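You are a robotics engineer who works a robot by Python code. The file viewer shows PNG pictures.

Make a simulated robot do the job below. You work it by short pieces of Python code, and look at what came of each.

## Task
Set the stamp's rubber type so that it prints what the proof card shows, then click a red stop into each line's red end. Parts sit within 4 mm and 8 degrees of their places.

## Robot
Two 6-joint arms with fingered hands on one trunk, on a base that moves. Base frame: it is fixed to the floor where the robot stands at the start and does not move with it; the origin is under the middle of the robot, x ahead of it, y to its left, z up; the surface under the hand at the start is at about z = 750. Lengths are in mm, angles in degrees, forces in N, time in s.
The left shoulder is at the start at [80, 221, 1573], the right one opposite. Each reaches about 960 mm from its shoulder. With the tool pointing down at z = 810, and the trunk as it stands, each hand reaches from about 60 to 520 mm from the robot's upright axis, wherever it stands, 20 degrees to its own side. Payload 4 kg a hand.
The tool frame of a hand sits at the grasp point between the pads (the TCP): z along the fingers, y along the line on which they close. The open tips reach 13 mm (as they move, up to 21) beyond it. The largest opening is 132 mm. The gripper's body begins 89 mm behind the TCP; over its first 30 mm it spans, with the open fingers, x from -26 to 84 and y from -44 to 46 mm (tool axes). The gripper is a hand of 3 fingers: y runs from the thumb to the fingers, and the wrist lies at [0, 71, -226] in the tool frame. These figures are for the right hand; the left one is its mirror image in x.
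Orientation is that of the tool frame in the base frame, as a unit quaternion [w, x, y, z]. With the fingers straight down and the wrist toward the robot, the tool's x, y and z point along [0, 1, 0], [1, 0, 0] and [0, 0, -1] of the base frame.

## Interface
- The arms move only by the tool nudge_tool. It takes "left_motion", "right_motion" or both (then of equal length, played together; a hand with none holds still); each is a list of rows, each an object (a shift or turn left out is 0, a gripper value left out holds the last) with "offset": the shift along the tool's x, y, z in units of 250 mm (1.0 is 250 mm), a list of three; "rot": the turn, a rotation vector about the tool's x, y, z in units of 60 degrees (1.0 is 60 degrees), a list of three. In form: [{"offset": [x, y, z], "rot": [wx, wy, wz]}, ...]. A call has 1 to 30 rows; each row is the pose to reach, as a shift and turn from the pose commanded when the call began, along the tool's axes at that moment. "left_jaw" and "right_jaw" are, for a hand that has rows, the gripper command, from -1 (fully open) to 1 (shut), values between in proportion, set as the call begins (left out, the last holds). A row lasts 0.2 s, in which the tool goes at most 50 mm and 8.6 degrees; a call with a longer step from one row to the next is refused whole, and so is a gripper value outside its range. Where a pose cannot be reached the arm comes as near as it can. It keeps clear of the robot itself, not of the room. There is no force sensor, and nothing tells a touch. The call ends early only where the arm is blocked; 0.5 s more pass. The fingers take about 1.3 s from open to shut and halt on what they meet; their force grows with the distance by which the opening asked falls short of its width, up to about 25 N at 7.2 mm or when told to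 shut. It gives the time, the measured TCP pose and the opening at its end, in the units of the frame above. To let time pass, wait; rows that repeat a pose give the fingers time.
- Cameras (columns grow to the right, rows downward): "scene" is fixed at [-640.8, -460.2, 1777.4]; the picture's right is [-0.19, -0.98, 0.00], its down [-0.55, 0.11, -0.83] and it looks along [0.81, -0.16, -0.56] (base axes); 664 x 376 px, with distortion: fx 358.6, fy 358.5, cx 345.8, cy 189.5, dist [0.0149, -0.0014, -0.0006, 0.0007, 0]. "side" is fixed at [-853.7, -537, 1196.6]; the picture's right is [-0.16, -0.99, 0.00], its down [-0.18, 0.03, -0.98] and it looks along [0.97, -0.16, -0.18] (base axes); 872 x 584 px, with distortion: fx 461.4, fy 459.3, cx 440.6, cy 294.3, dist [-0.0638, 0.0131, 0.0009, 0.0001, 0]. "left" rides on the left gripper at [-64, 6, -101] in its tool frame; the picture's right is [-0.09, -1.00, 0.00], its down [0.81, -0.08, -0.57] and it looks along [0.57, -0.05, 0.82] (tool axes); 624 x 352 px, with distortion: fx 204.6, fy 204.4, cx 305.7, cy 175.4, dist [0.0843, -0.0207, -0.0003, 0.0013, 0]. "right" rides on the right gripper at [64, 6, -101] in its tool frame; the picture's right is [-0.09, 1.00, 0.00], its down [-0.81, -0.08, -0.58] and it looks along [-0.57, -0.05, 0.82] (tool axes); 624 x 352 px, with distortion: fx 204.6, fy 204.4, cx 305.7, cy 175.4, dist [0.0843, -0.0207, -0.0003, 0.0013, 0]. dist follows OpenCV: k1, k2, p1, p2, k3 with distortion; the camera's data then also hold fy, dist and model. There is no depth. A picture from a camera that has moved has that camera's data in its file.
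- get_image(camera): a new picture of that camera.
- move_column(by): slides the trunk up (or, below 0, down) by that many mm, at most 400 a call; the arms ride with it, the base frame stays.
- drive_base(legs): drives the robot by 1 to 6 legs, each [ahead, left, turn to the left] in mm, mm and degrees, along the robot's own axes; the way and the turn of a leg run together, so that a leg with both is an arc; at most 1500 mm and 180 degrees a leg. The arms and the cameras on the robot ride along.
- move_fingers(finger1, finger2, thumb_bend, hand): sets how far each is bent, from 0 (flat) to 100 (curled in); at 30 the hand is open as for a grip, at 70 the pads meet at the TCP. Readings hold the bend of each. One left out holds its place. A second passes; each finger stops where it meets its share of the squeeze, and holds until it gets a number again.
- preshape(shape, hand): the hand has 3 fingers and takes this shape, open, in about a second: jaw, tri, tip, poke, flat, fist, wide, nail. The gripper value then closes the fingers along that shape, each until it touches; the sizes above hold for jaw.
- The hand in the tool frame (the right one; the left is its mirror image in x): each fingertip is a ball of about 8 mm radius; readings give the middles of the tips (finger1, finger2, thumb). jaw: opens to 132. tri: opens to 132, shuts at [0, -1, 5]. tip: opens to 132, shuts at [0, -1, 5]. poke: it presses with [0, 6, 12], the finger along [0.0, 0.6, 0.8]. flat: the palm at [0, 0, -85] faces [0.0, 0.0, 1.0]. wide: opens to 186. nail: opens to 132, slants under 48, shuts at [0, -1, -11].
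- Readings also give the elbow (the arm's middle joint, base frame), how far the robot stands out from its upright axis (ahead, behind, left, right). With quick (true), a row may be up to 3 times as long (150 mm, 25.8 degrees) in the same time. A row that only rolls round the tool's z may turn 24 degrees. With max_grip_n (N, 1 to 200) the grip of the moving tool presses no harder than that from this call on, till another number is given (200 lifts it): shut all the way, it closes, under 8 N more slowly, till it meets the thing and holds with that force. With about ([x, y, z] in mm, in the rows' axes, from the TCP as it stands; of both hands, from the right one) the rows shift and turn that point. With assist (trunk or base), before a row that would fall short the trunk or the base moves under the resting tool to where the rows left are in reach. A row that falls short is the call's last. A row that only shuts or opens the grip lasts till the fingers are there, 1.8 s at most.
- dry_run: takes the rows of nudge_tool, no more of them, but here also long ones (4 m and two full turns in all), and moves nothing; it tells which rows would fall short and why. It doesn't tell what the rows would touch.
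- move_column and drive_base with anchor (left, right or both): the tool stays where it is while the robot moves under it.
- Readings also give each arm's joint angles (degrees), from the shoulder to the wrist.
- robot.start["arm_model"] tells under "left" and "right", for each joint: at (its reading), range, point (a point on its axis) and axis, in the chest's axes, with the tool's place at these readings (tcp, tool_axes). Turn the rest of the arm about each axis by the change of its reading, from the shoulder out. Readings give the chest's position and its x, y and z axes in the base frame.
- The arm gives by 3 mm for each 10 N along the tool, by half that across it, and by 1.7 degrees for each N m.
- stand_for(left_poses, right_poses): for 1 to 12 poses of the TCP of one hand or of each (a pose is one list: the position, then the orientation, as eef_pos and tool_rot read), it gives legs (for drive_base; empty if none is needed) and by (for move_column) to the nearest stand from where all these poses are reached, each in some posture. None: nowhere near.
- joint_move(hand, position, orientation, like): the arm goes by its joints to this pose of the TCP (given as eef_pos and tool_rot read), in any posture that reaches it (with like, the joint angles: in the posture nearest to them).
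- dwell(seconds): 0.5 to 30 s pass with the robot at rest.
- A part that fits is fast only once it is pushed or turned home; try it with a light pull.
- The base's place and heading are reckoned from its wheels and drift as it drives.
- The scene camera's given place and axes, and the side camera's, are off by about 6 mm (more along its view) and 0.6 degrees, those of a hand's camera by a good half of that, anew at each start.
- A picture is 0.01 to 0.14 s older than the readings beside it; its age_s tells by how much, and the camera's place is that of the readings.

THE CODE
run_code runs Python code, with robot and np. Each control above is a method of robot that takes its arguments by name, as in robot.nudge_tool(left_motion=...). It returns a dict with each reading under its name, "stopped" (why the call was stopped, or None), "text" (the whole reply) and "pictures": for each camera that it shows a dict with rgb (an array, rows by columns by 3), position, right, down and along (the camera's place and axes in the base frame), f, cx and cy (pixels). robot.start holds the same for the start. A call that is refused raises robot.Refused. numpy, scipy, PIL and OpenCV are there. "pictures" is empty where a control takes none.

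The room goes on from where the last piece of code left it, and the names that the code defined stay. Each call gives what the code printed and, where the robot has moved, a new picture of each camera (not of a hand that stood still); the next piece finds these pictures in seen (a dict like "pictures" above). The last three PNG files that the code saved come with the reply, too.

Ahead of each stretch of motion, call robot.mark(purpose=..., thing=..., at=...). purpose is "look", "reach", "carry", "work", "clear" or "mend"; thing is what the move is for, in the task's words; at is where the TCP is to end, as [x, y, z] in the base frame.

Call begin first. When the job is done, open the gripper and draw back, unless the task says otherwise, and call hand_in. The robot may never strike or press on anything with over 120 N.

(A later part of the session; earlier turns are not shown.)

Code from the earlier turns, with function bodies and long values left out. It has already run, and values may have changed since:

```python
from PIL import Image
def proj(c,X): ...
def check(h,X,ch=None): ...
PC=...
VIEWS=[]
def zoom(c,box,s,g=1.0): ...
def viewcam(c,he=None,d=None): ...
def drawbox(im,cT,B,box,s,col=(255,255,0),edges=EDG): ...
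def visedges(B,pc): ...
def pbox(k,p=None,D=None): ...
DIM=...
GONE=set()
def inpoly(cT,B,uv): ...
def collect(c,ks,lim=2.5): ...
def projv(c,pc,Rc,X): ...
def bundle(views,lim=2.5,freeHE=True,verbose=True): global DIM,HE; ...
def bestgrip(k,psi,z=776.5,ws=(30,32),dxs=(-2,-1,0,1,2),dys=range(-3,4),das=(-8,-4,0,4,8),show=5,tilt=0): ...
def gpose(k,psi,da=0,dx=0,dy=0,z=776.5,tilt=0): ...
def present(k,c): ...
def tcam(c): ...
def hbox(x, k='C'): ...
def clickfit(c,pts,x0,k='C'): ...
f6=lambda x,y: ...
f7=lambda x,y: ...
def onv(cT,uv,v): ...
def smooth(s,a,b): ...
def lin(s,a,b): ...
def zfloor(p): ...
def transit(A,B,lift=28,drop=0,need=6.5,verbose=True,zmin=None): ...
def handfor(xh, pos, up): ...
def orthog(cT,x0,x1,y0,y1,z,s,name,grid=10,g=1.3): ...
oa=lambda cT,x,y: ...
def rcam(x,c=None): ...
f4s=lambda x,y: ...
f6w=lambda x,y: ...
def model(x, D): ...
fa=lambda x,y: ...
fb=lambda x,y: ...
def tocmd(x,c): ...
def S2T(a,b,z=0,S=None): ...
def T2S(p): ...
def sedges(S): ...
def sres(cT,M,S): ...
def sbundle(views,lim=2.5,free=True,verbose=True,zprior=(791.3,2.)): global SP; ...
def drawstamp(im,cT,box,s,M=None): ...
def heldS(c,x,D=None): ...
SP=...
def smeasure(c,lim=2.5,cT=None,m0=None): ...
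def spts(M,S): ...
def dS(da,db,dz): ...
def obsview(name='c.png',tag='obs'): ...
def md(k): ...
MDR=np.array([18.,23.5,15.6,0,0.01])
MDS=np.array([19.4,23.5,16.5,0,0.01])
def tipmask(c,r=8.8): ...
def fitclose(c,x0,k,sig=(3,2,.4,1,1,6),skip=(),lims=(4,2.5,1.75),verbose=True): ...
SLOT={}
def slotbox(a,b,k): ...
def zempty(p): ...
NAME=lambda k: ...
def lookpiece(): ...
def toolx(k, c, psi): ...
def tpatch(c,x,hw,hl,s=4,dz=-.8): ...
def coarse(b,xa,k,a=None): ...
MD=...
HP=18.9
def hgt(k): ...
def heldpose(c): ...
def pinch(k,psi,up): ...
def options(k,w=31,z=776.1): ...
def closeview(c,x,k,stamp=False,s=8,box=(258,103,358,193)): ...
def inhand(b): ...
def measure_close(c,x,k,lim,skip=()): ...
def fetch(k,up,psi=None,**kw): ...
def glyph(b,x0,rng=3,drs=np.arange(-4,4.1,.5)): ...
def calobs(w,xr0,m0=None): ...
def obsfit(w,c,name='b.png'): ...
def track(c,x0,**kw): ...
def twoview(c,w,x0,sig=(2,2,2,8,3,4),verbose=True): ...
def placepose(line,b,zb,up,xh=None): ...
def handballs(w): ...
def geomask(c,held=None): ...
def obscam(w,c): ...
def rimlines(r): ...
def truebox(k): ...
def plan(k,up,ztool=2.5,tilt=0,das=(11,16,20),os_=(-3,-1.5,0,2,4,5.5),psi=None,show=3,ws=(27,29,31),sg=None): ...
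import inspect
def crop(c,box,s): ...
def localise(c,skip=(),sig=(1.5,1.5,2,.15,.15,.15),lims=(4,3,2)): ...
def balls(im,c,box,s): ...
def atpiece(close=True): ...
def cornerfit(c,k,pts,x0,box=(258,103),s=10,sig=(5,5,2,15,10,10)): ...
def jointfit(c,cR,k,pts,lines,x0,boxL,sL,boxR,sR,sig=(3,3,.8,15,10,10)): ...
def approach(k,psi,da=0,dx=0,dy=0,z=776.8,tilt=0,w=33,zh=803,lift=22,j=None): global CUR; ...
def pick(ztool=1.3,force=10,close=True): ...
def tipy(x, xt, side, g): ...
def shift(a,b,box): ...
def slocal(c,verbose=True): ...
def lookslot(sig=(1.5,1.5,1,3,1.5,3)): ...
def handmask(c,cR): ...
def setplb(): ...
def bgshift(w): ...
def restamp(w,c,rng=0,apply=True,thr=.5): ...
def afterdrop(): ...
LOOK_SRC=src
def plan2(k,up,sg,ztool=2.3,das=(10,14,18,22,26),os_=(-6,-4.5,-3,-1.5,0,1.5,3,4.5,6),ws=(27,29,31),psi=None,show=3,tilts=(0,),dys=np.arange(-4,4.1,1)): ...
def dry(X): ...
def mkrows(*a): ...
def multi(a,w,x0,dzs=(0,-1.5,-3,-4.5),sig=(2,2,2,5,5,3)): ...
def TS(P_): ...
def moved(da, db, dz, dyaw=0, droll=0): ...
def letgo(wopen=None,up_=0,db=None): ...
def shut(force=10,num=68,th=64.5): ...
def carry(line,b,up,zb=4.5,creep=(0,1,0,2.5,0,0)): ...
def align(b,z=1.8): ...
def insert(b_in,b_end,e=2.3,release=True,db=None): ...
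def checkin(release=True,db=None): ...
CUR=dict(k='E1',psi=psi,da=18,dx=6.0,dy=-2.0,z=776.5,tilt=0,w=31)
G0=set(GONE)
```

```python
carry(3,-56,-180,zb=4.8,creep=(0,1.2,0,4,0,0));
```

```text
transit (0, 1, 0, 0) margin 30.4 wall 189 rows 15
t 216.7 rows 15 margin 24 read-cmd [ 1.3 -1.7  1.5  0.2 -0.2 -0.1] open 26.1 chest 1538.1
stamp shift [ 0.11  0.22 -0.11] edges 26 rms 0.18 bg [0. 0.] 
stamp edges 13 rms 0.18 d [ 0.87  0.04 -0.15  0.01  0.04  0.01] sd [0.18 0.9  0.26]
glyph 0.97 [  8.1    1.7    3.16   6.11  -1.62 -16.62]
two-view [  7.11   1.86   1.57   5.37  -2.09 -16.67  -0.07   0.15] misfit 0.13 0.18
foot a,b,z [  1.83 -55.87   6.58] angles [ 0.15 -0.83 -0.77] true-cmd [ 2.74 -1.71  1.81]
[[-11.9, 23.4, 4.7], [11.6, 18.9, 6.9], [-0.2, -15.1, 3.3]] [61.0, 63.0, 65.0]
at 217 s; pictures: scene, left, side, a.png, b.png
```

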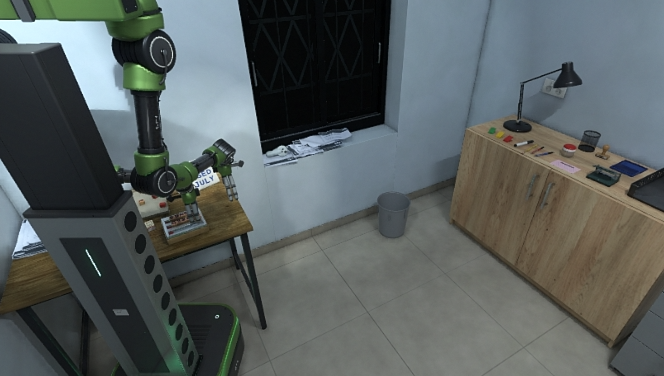

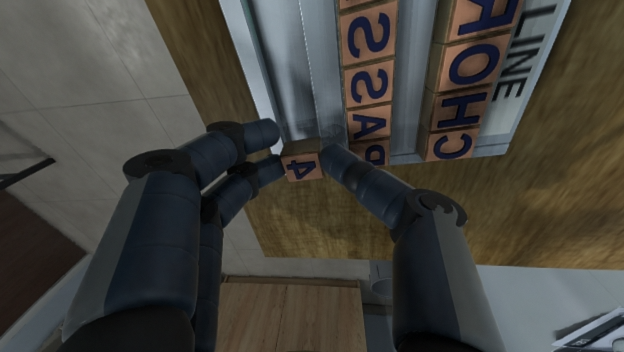

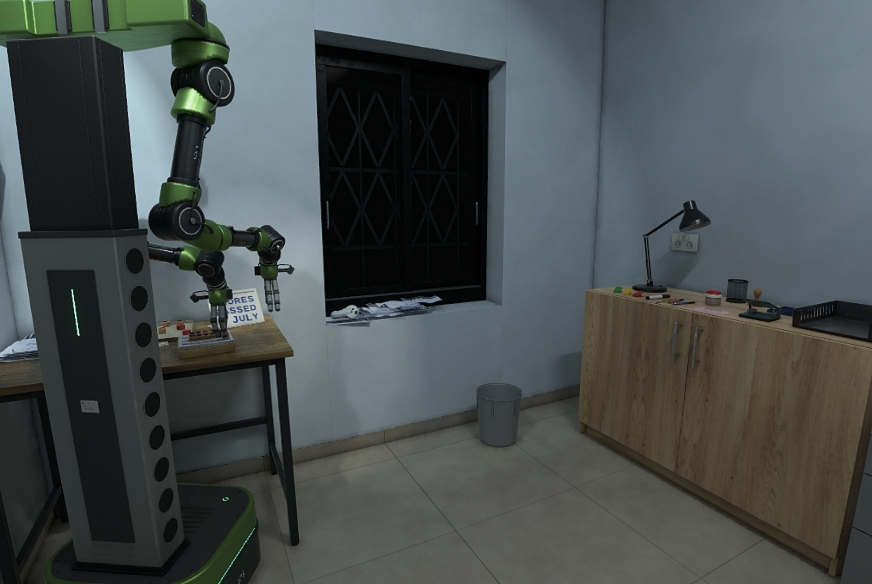

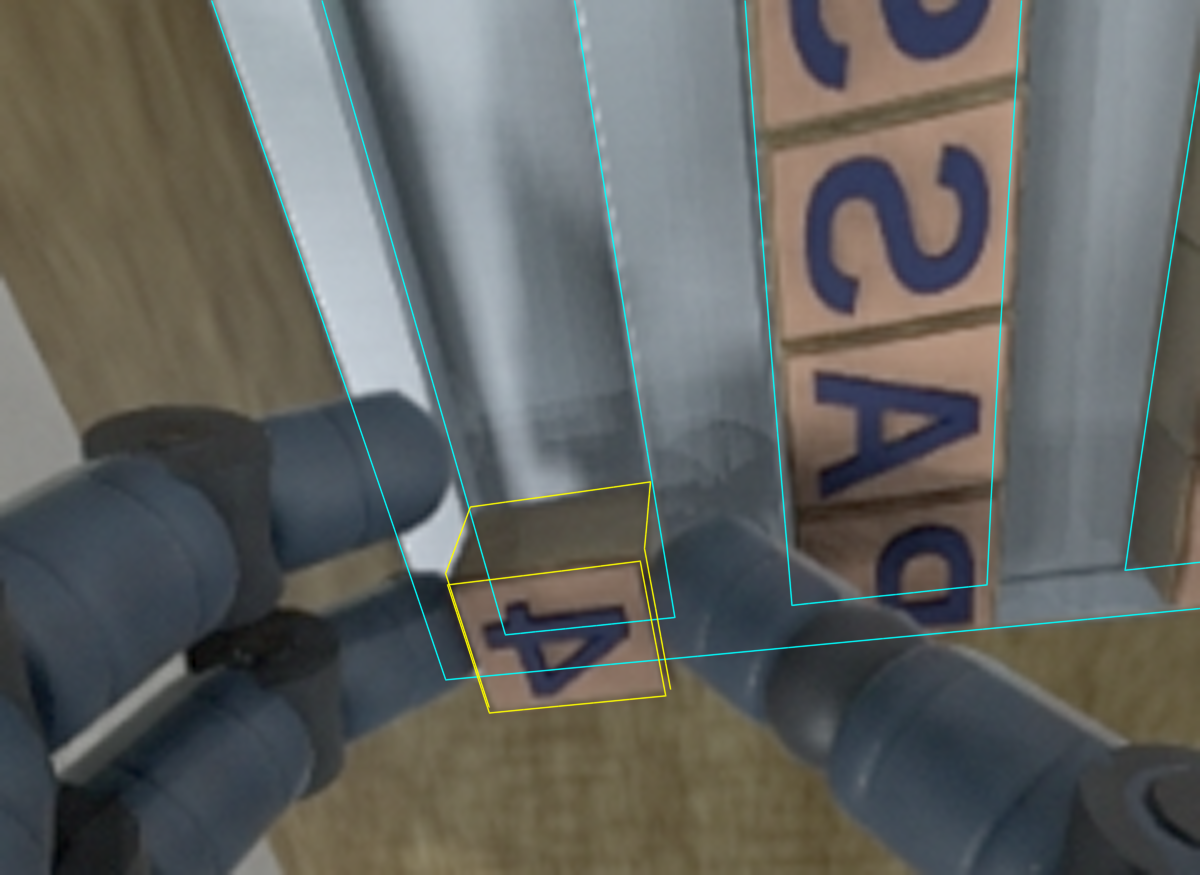

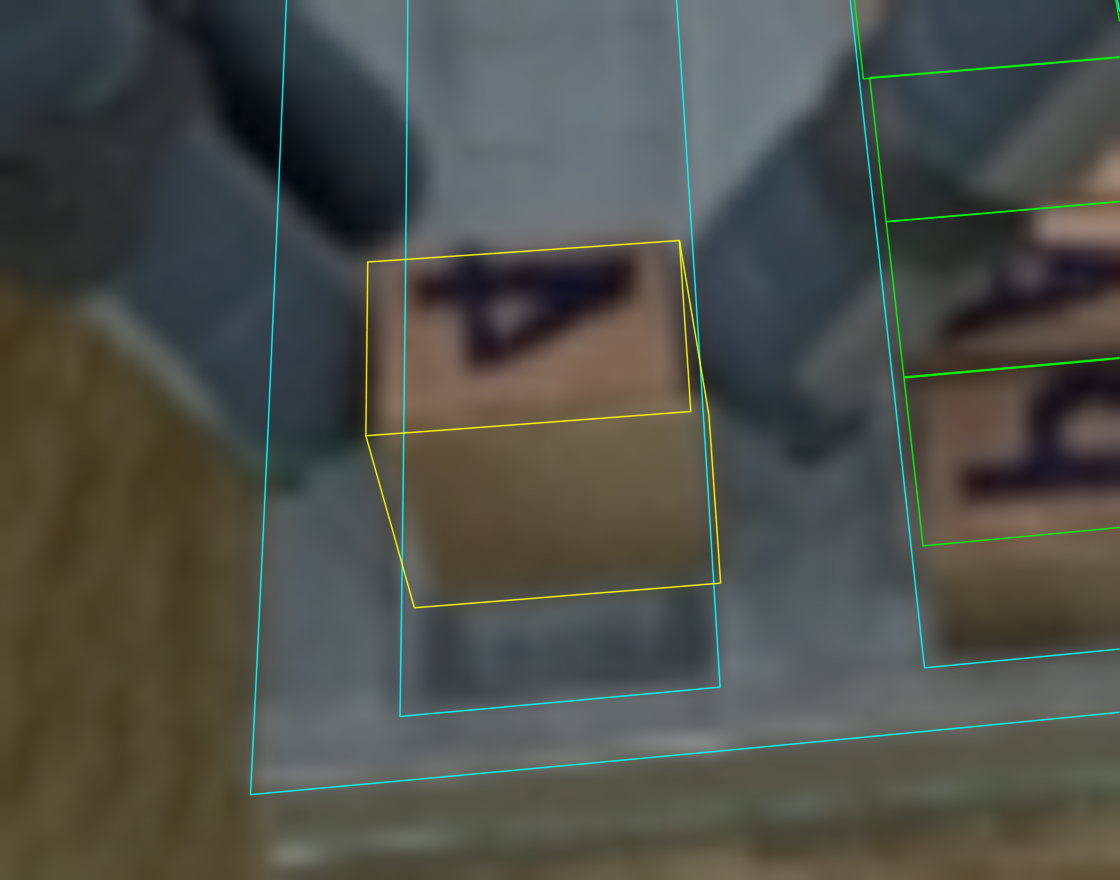

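```python
A0=.1
insert(-56.8,-59.9,e=1.9)
```

```text
t 218.0 rows 5 margin 34 read-cmd [ 1.2 -1.3  0.9 -0.1 -0.1  0.3] open 26.1 chest 1538.1
stamp shift [ 0.12  0.06 -0.14] edges 26 rms 0.2 bg [0. 0.] 
glyph 0.98 [  7.11   1.86   1.57   5.37  -2.09 -16.44]
0 two-view [  6.77   1.95   1.05   5.13  -2.67 -16.84   0.04  -0.03] misfit 0.14 0.17
-2 two-view [  6.76   1.95   1.04   5.13  -2.69 -16.84   0.04  -0.04] misfit 0.14 0.17
slip [-0.3  0.1 -0.5 -0.2 -0.6 -0.2] foot [ -0.15 -58.65  -1.62] angles [-0.16 -0.35  0.14]
release [61.0, 63.0, 65.0] [[-11.9, 23.4, 4.7], [11.6, 18.9, 6.9], [-0.2, -15.1, 3.3]] {'finger2': 60.5, 'thumb_bend': 64.1}
t 219.4 [[-11.9, 23.4, 4.7], [11.6, 22.3, 7.5], [0.4, -15.7, 4.2]] [61.0, 61.0, 65.0]
stamp shift [ 0.06  0.03 -0.15] edges 22 rms 0.18 bg [0. 0.] 
glyph 0.98 [  7.54   2.15   5.92   5.02  -2.29 -15.17]
two-view [  7.27   2.18   5.59   3.6   -3.67 -15.07  -0.01   0.04] misfit 0.12 0.17
set at a,b,top [ -0.78 -59.    12.64] angles [-2.01 -1.46 -1.19]
at 220 s; pictures: scene, left, side, c.png, a.png
```

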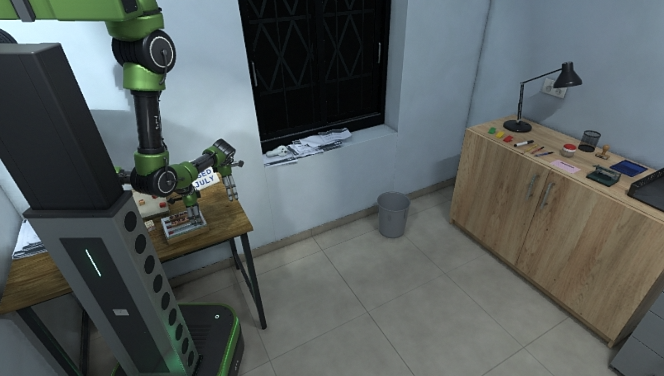

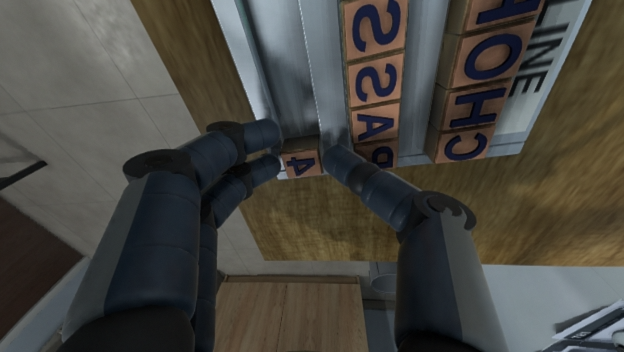

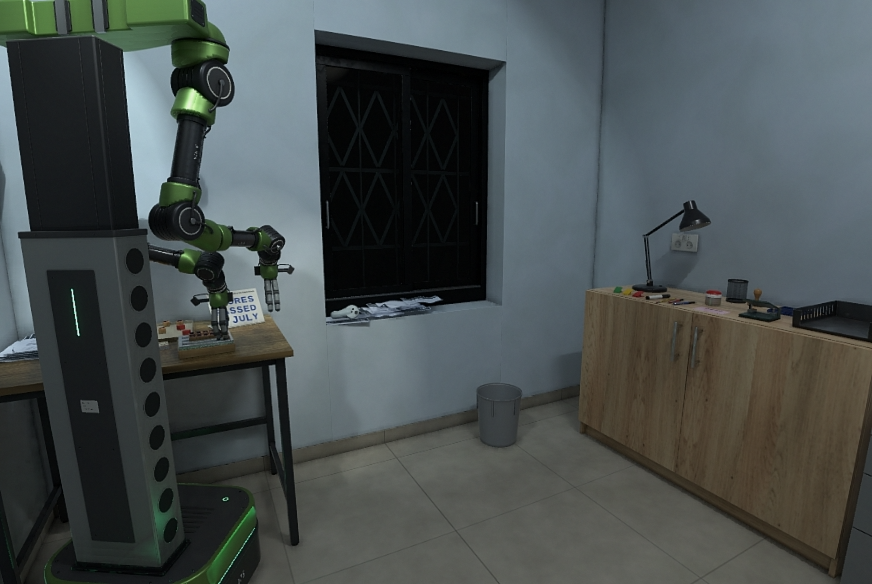

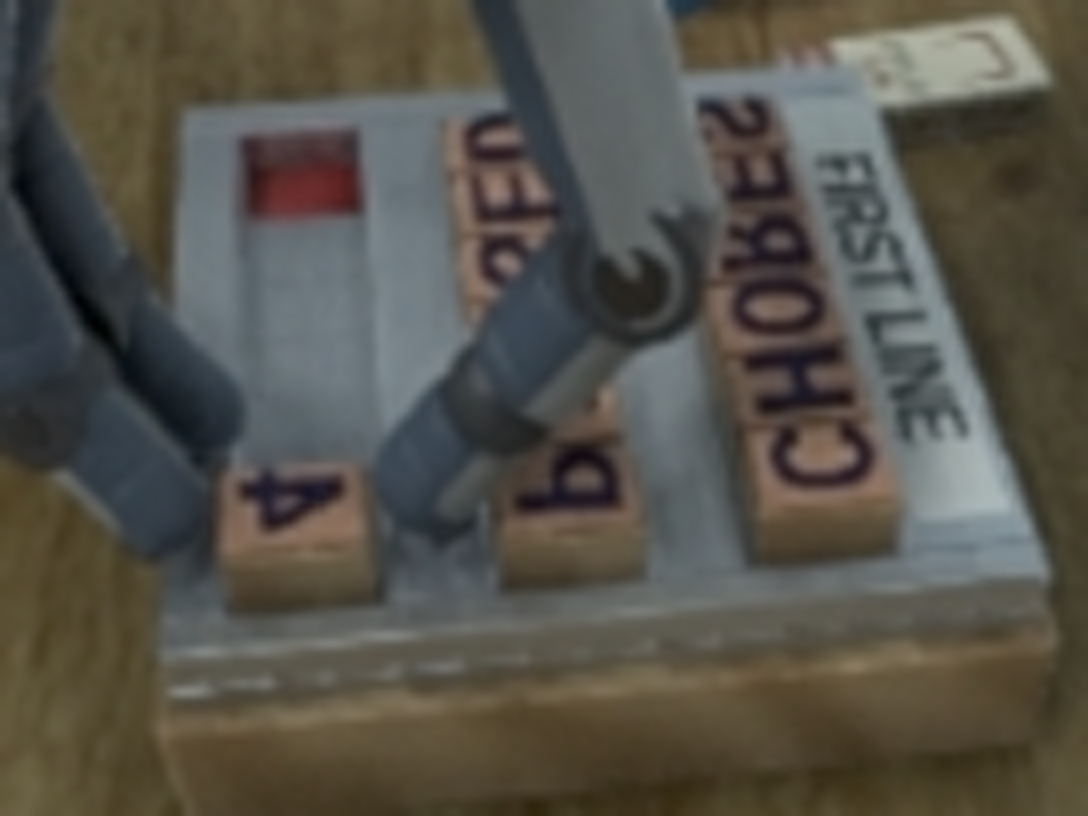

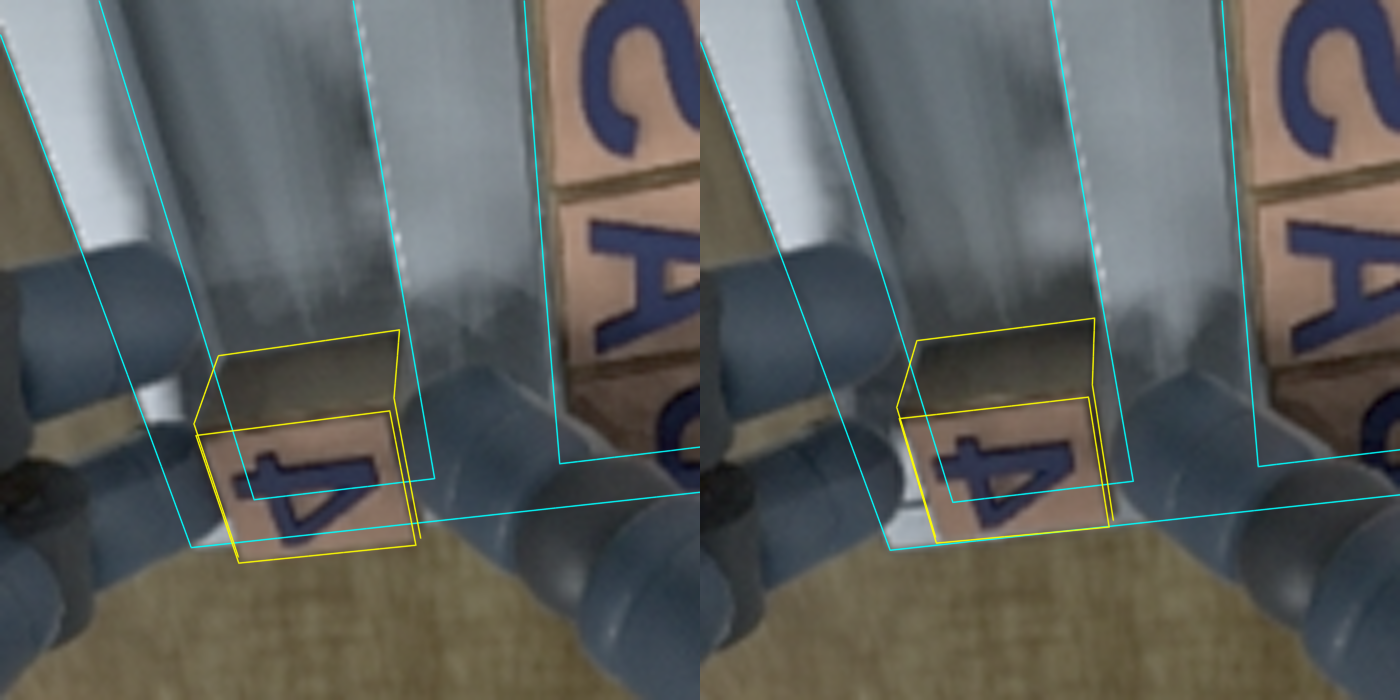

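```python
print(DIM,HP)
plan2('sp',0,-1,ztool=4,show=3,os_=(-3,0,3),das=(10,14,18,22),dys=np.arange(-4,2.1,1.5)); plan2('sp',0,1,ztool=4,show=2,os_=(-3,0,3),das=(10,14,18,22),dys=np.arange(-4,2.1,1.5))
c=[v for v in VIEWS if v['tag']=='atE1'][-1]; c2=[v for v in VIEWS if v['tag']=='atA'][-1]
ims=[]
for c_ in (c,c2):
    cT=viewcam(c_); u=proj(cT,pbox('sp').mean(0)[None])[0]; bx_=np.int32([u[0]-45,u[1]-45,u[0]+45,u[1]+45]); im=zoom(c_,bx_,8,1.6); drawbox(im,cT,pbox('sp'),bx_,8,edges=[e[:2] for e in visedges(pbox('sp'),cT['position'])]); ims.append(im)
Image.fromarray(np.hstack(ims)).save('a.png')
```

```text
{'w': 19.08645291376434, 'l': 23.21056901198628, 'zf': 755.6392696269712, 'zt': 774.5482043505986, 'zs': 770.8430232212357, 'wr': 17.87230502515145, 'lr': 23.129990711602325, 'zr': 771.8414413881475} 18.9
sp 0 3.1 {'da': -18, 'dx': -5.9, 'dy': -1.0, 'w': 31, 'ztool': 4, 'tilt': 0} rimN swept 3.8 own 4.1 psi -64.0 margin [10.] wall 198
sp 0 3.1 {'da': -18, 'dx': -5.9, 'dy': -2.5, 'w': 31, 'ztool': 4, 'tilt': 0} rimN swept 2.9 own 3.8 psi -64.0 margin [10.] wall 199
sp 0 3.0 {'da': -18, 'dx': -5.9, 'dy': -1.0, 'w': 29, 'ztool': 4, 'tilt': 0} rimN swept 4.2 own 3.2 psi -64.0 margin [10.] wall 198
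sp 0 3.0 {'da': 18, 'dx': 5.9, 'dy': -1.0, 'w': 29, 'ztool': 4, 'tilt': 0} rimN swept 2.5 own 3.2 psi -28.0 margin [7.] wall 158
sp 0 2.8 {'da': 14, 'dx': 5.9, 'dy': -1.0, 'w': 31, 'ztool': 4, 'tilt': 0} rimN swept 2.5 own 4.6 psi -32.0 margin [7.] wall 161
at 220 s; pictures: a.png
```

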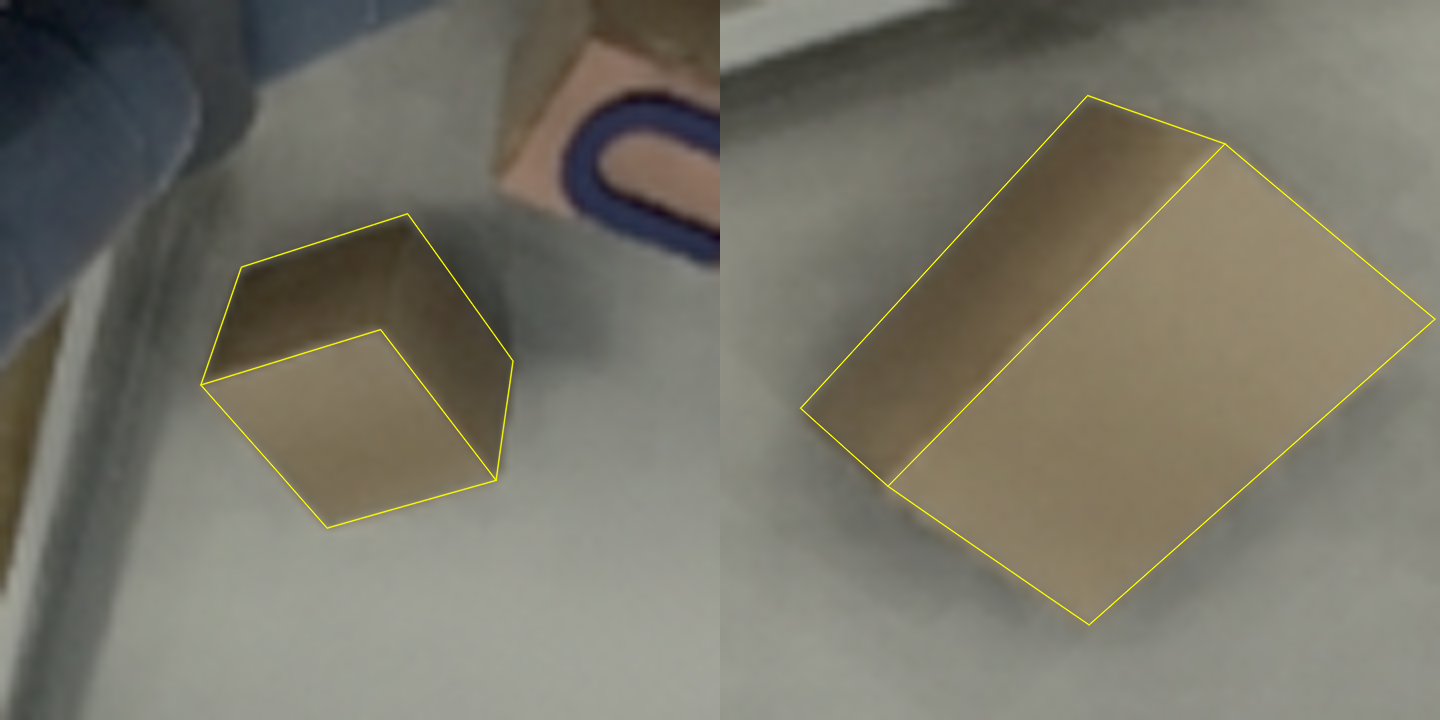

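```python
MDS[:]=[19.3,23.4,15.1,0,.01]
fetch('sp',0,psi=PC['sp'][2],da=-18,dx=-5.9,dy=-1.0,w=30.5,ztool=3.7)
```

```text
planned [845.64   3.62 774.54 -64.08   0.     0.  ] ('rimN', 3.8)
transit (0, 1, 0, 0) margin 5.4 wall 198 rows 20
t 224.5 rows 20 margin 5 read-cmd [-0.3  0.1  1.5 -0.  -0.1 -0.3] open 28.7 chest 1537.5
sp moved [-0.1 -0.   0. ] n 15 rms 0.58 true-cmd [-0.5 -1.6  1.6] d [-0.38 -1.18  0.17  0.01  0.03 -0.04]
clearance ('rimN', 3.7)
t 225.8 rows 4 margin 6 read-cmd [ 0.9 -0.   1.3 -0.1  0.   0.3] open 29.6 chest 1537.5
{'J': 15, 'U': 9, 'r1': 14, 'r2': 8, 'F': 14, '7': 3, 'B': 13} d [-0.63 -1.4  -0.05  0.05  0.02  0.09] p0 [846.6   4.4 774.6] true [846.    3.  774.6] sd [0.22 0.21 0.25 0.07 0.09 0.07]
in hand [  5.44  -1.12   3.62  -0.47  -0.02 -17.99] n 26 rms 0.35
too high by 0.1
t 227.2 [[-11.9, 23.4, 4.7], [12.7, 17.9, 6.5], [-0.6, -17.5, 3.9]] [61.0, 63.0, 64.0]
coarse 0.97 [  6.04   0.88   3.62  -0.47  -0.02 -19.99]
in hand [  5.89   0.94   3.28   1.24   1.54 -20.14] n 24 rms 0.18
at 227 s; pictures: scene, left, side, a.png
```

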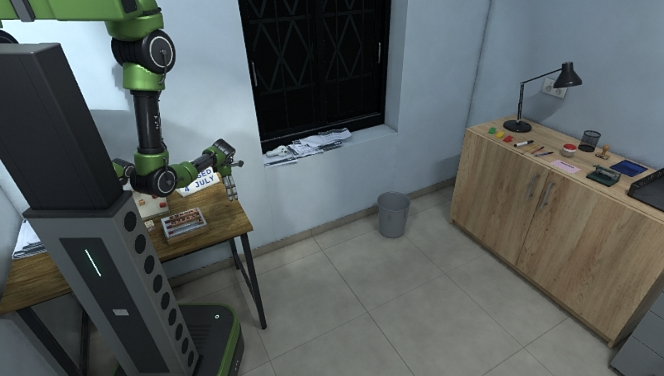

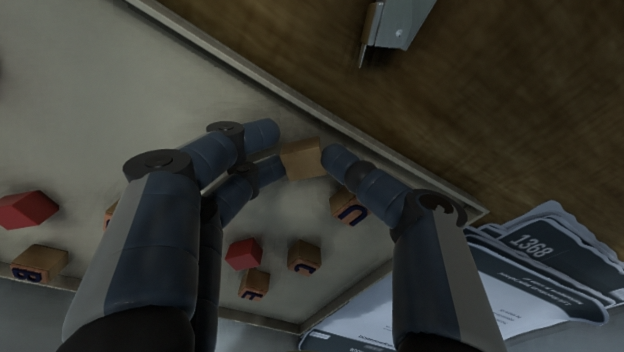

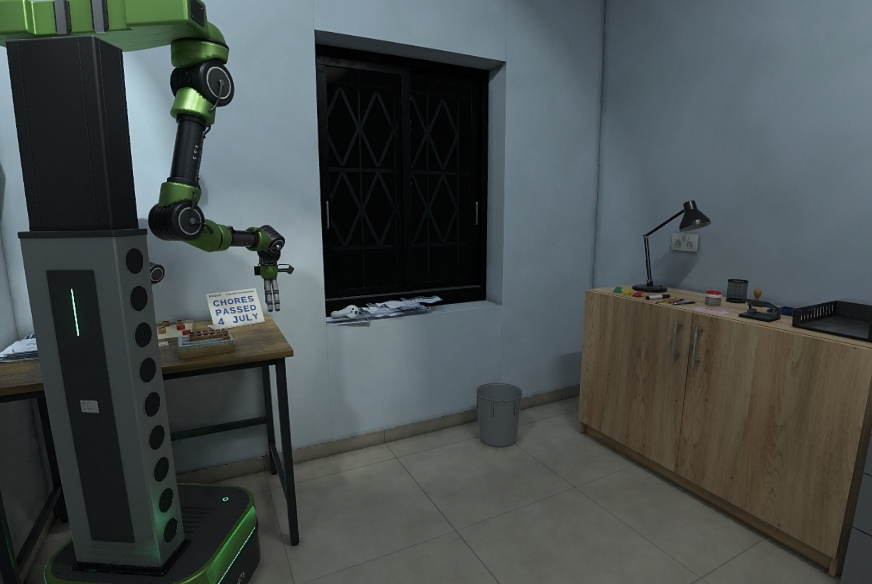

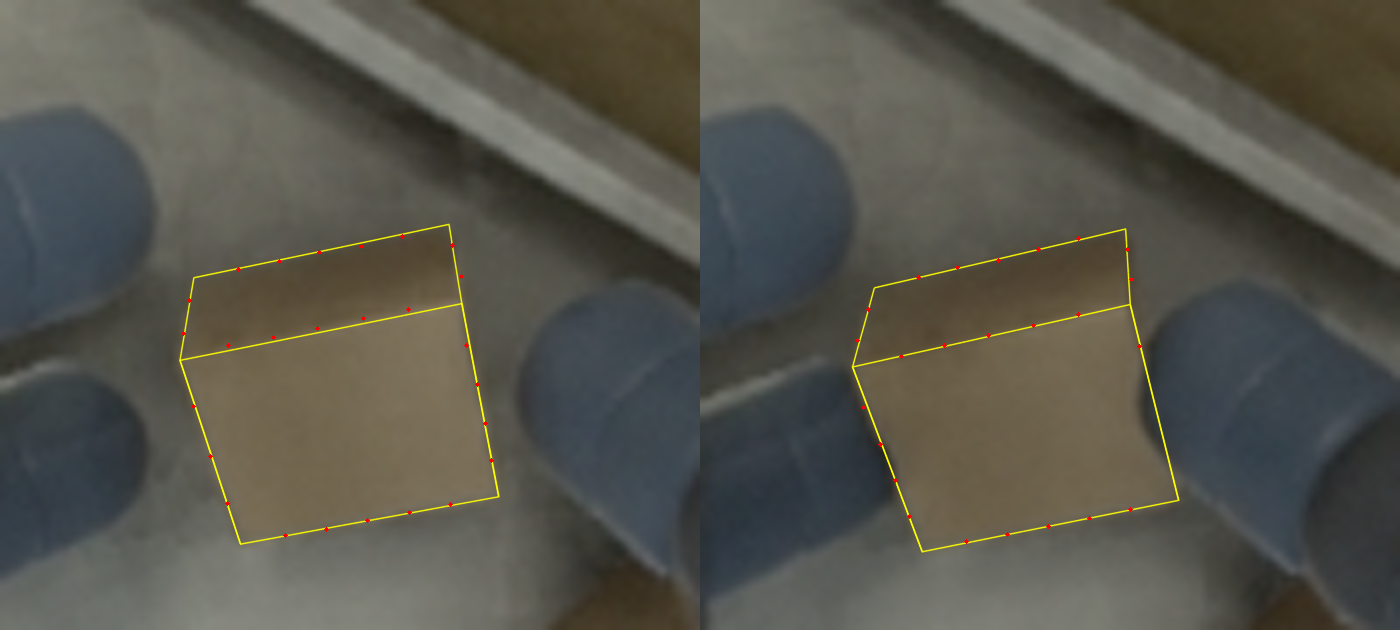

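```python
LOOK_SRC=LOOK_SRC.replace("sig=(.5,.5,.3,1,1,1),lims=(2.5,1.75)","sig=(.8,1,.3,3,2,1.5),lims=(3.5,2.5,1.75)"); exec(LOOK_SRC)
CUR['xh'][4]=0; CUR['xh'][2]=3.5
carry(3,-35,-180,zb=4.8,creep=(0,1.0,0,3,0,0));
```

```text
transit (0, 1, 0, 0) margin 4.4 wall 198 rows 23
t 232.4 rows 23 margin 4 read-cmd [-1.1 -0.6  1.1  0.3 -0.1 -0.1] open 26.3 chest 1537.0
stamp shift [ 0.14  0.04 -0.13] edges 17 rms 0.19 bg [0. 0.] 
stamp edges 13 rms 0.14 d [ 1.77  0.09  0.13  0.02  0.01 -0.05] sd [0.17 0.9  0.26]
in hand [  6.33   2.11   3.61   4.56  -0.88 -20.29] n 22 rms 0.39
foot a,b,z [ -0.43 -34.17   3.87] angles [ 0.26 -0.98  0.46] true-cmd [ 1.8  -0.35  0.85]
[[-11.9, 23.4, 4.7], [12.1, 18.9, 7.0], [0.7, -16.4, 3.4]] [61.0, 63.0, 65.0]
at 232 s; pictures: scene, left, side, a.png, b.png
```

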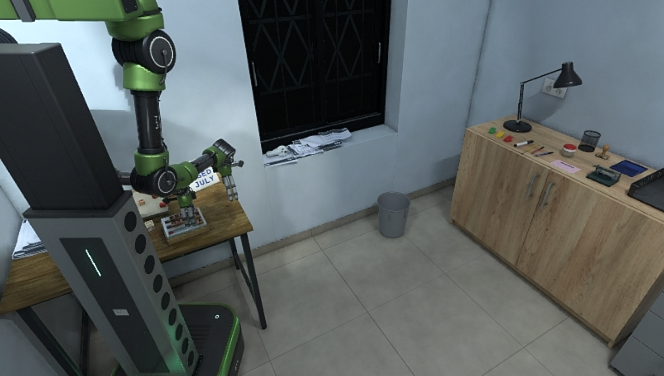

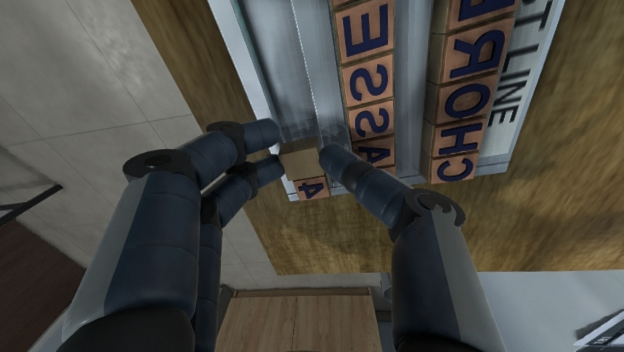

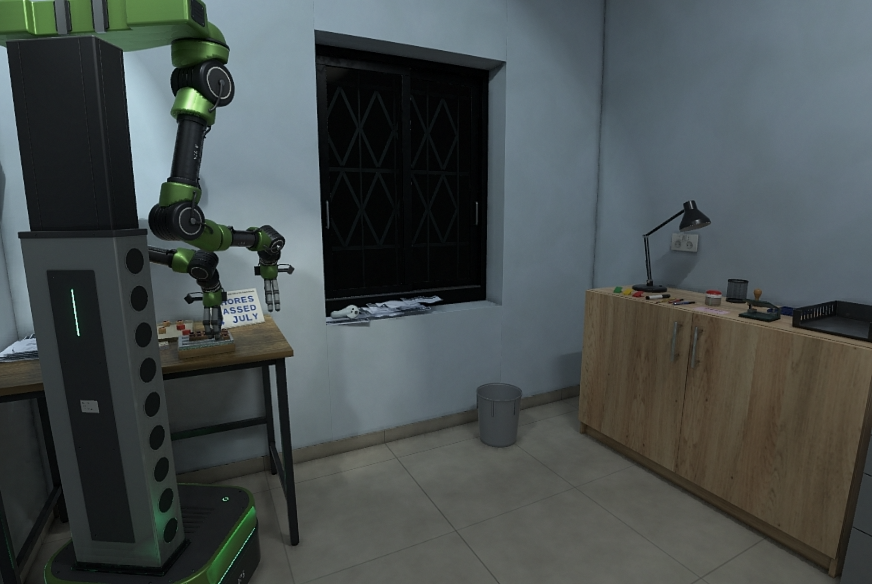

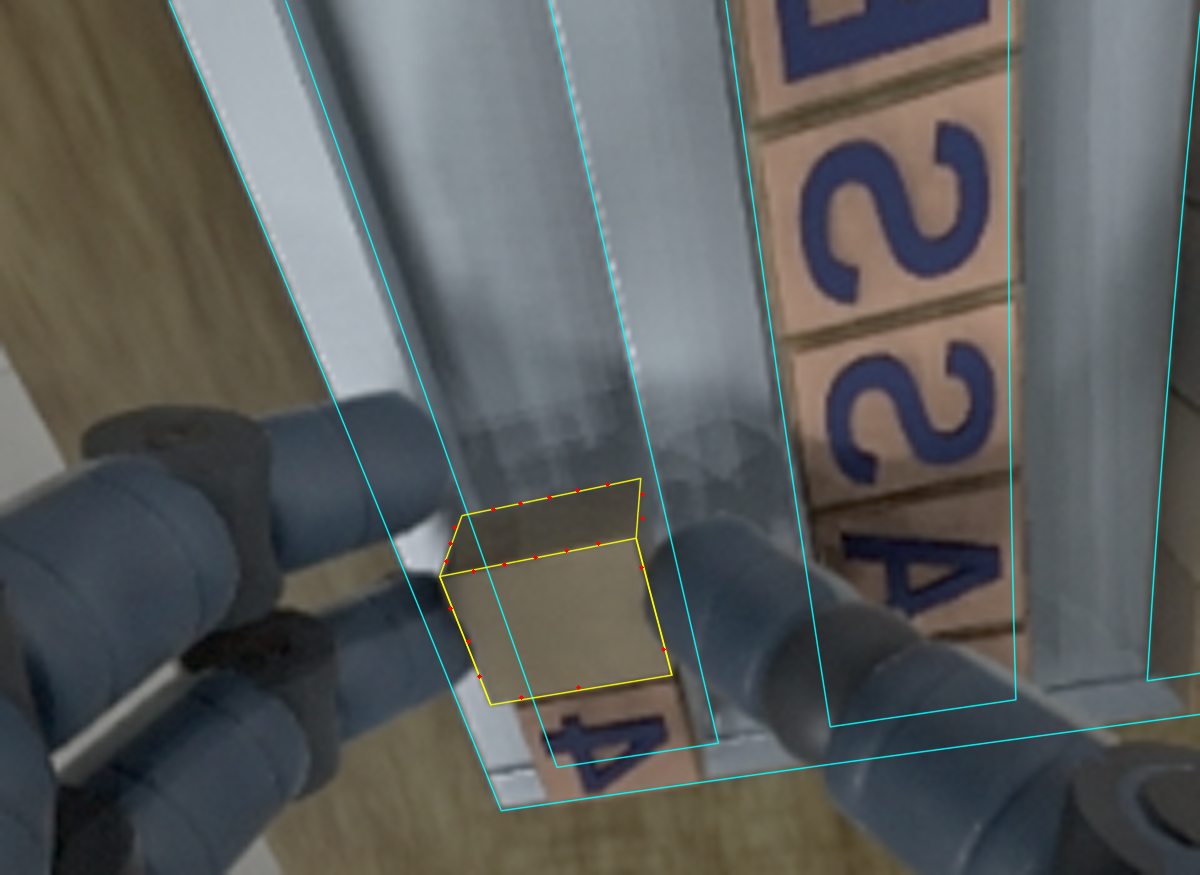

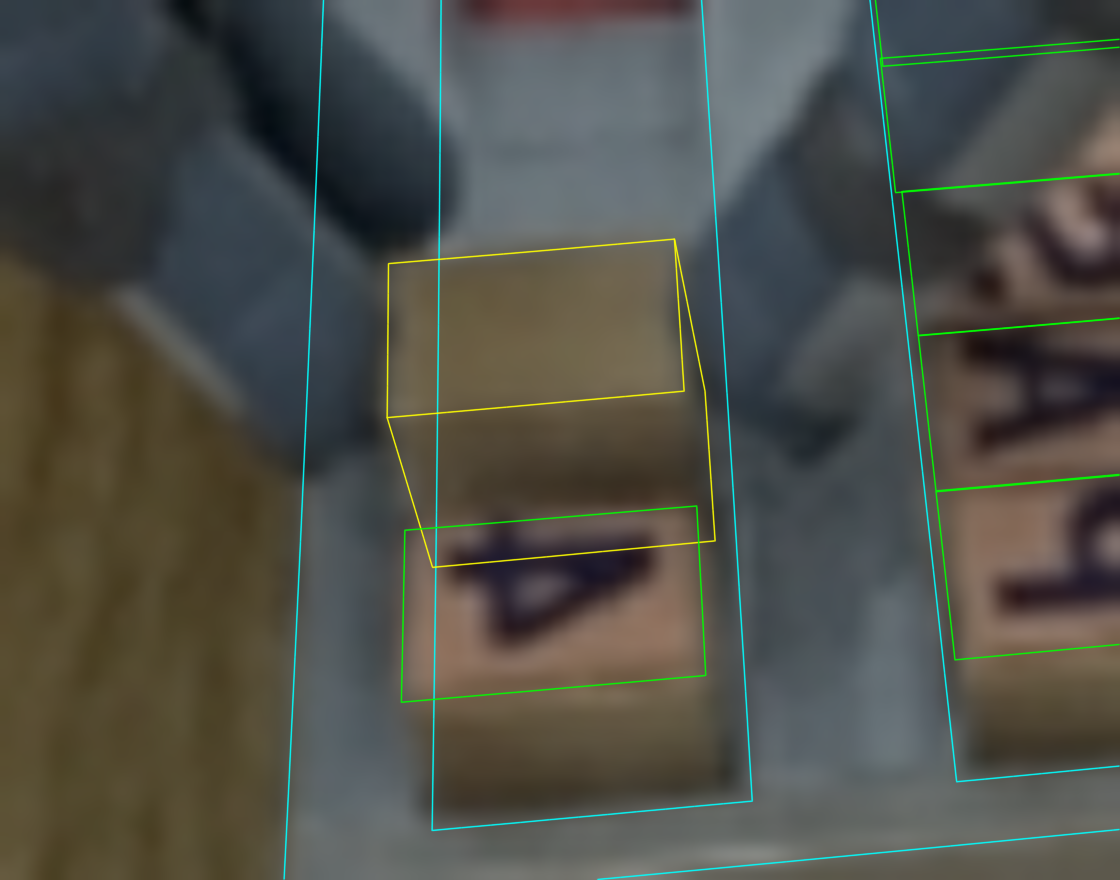

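```python
A0=-.15
insert(-35.8,-39.8,e=1.3)
```

```text
t 233.8 rows 5 margin 33 read-cmd [ 0.2 -0.5  0.3  0.1 -0.1  0. ] open 26.3 chest 1537.0
stamp shift [ 0.11  0.2  -0.12] edges 17 rms 0.18 bg [0. 0.] 
in hand [  6.39   2.09   3.71   4.61  -0.83 -21.71] n 9 rms 0.18
slip [ 0.1 -0.   0.1  0.   0.  -1.4] foot [ -0.22 -39.91  -1.05] angles [1.31 0.1  0.01]
release [61.0, 63.0, 65.0] [[-11.9, 23.4, 4.7], [12.1, 18.9, 7.0], [0.7, -16.4, 3.4]] {'finger2': 60.5, 'thumb_bend': 64.1}
t 235.2 [[-11.9, 23.4, 4.7], [12.2, 22.9, 7.0], [0.7, -16.4, 3.4]] [61.0, 60.0, 65.0]
stamp shift [ 0.06  0.23 -0.11] edges 18 rms 0.19 bg [0. 0.] 
in hand [  6.06   2.66   9.7    5.06  -0.92 -21.44] n 14 rms 0.17
set at a,b,top [ -0.66 -39.42   8.44] angles [1.04 0.11 0.49]
at 235 s; pictures: scene, left, side, c.png, a.png
```

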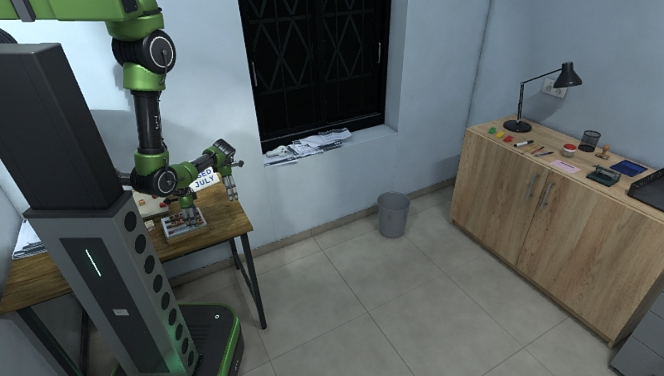

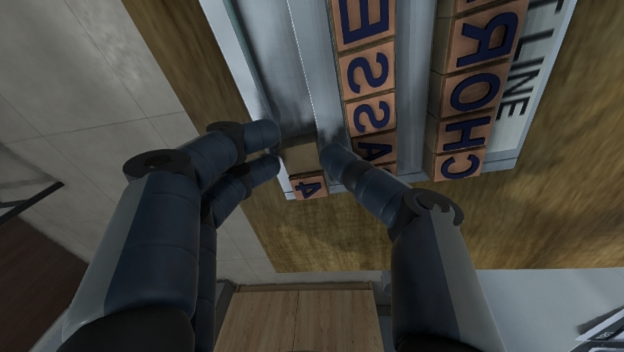

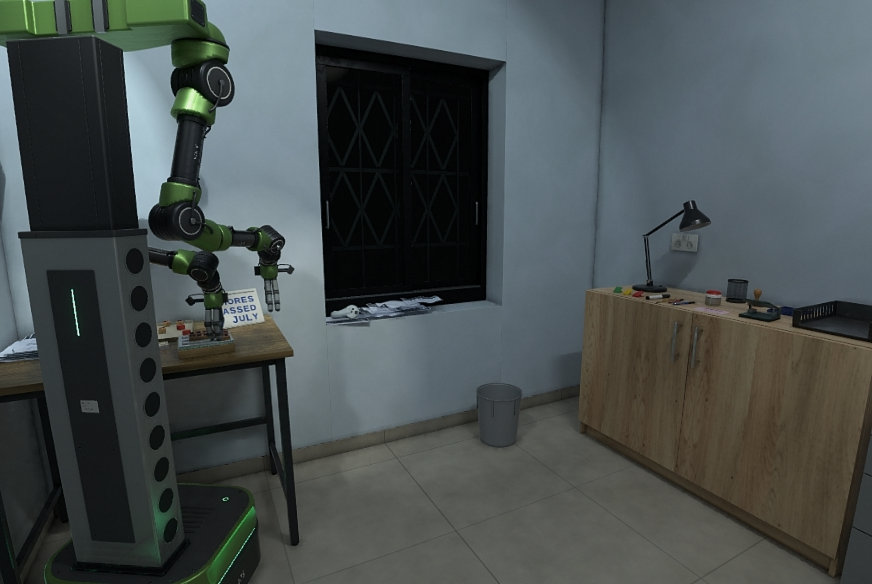

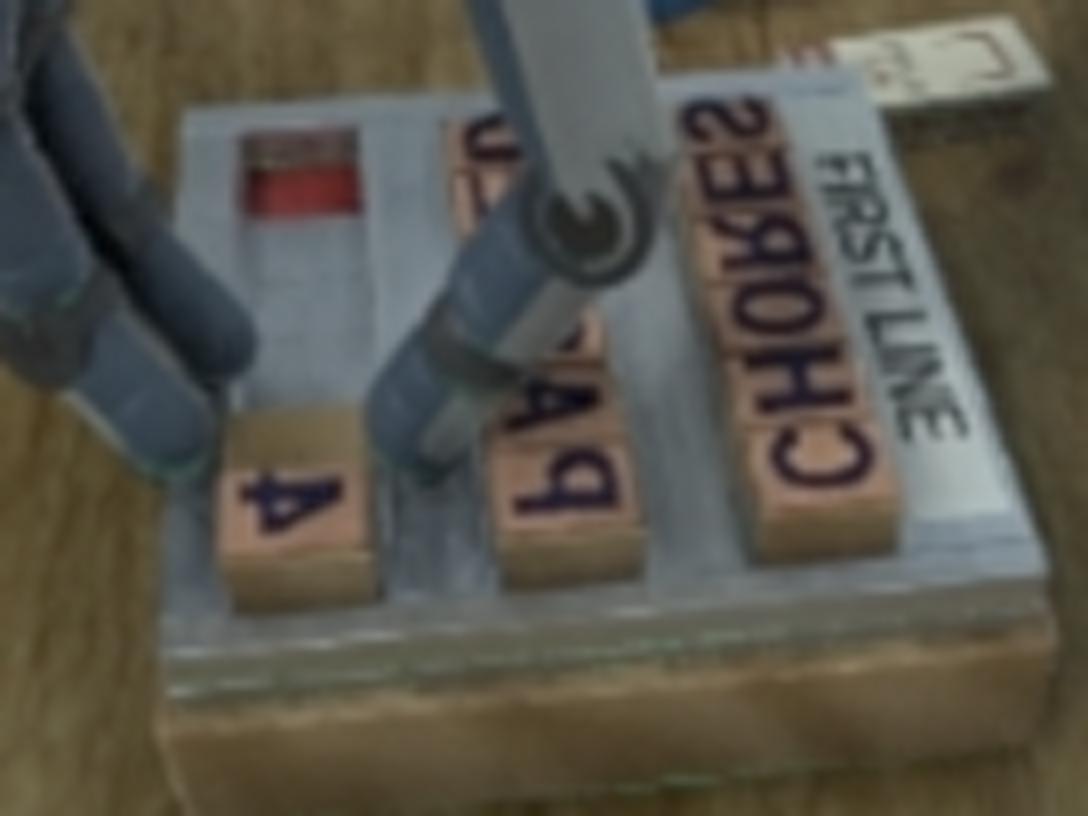

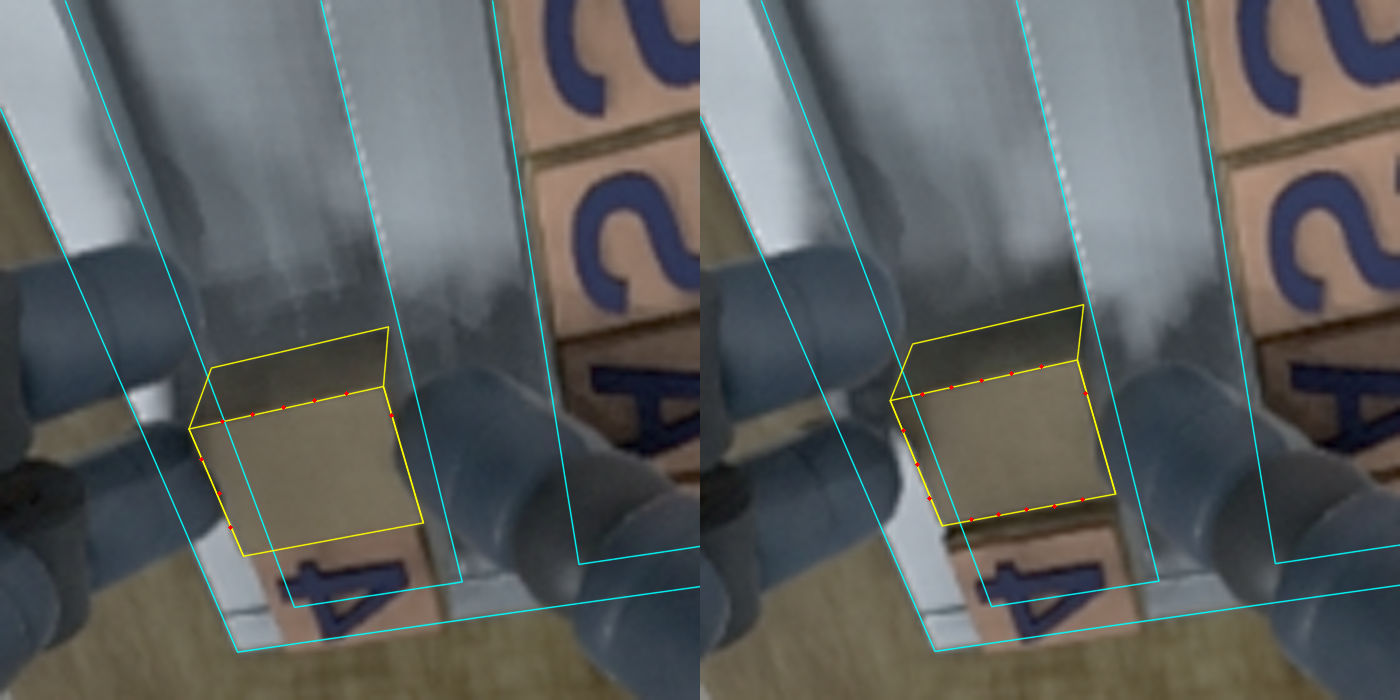

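```python
SLOT['4']=(SLOT['4'][0],-59.6); setplb()
fetch('J',-180,da=-18,dx=-6,dy=-1.2,w=31,ztool=1.8)
```

```text
planned [ 934.19   60.31  776.35 -111.41    0.      0.  ] ('r1', 12.9)
transit (0, 1, 0, 0) margin 28.7 wall 167 rows 14
t 239.3 rows 14 margin 29 read-cmd [-0.6 -2.   0.1  0.   0.1  0.1] open 28.2 chest 1538.2
J moved [ 0.   0.1 -0.5] n 15 rms 0.33 true-cmd [-0.8 -2.   0.4] d [-1.   -0.03  0.26  0.   -0.01 -0.07]
clearance ('r1', 13.1)
t 240.5 rows 4 margin 36 read-cmd [ 0.7  0.2  1.3 -0.   0.   0.1] open 30.6 chest 1538.2
{'U': 5, 'L': 14, 'Y': 6, 'r1': 8, 'r2': 3, 'F': 16} d [-1.48 -0.91 -0.27 -0.    0.03  0.01] p0 [935.2  61.9 777.6] true [933.7  61.  777.3] sd [0.19 0.15 0.28 0.09 0.1  0.06]
in hand [  6.85  -0.23   2.87  -0.03   0.04 -18.36] n 31 rms 0.25
too high by 1.0
t 241.8 [[-11.9, 23.4, 4.7], [11.6, 17.5, 7.3], [-0.2, -17.3, 5.0]] [61.0, 63.0, 66.0]
coarse 0.98 [  6.55   0.41   2.87  -0.03   0.04 -19.36]
in hand [  6.86   0.32   3.06   0.09   0.23 -20.11] n 28 rms 0.29
at 242 s; pictures: scene, left, side, a.png
```

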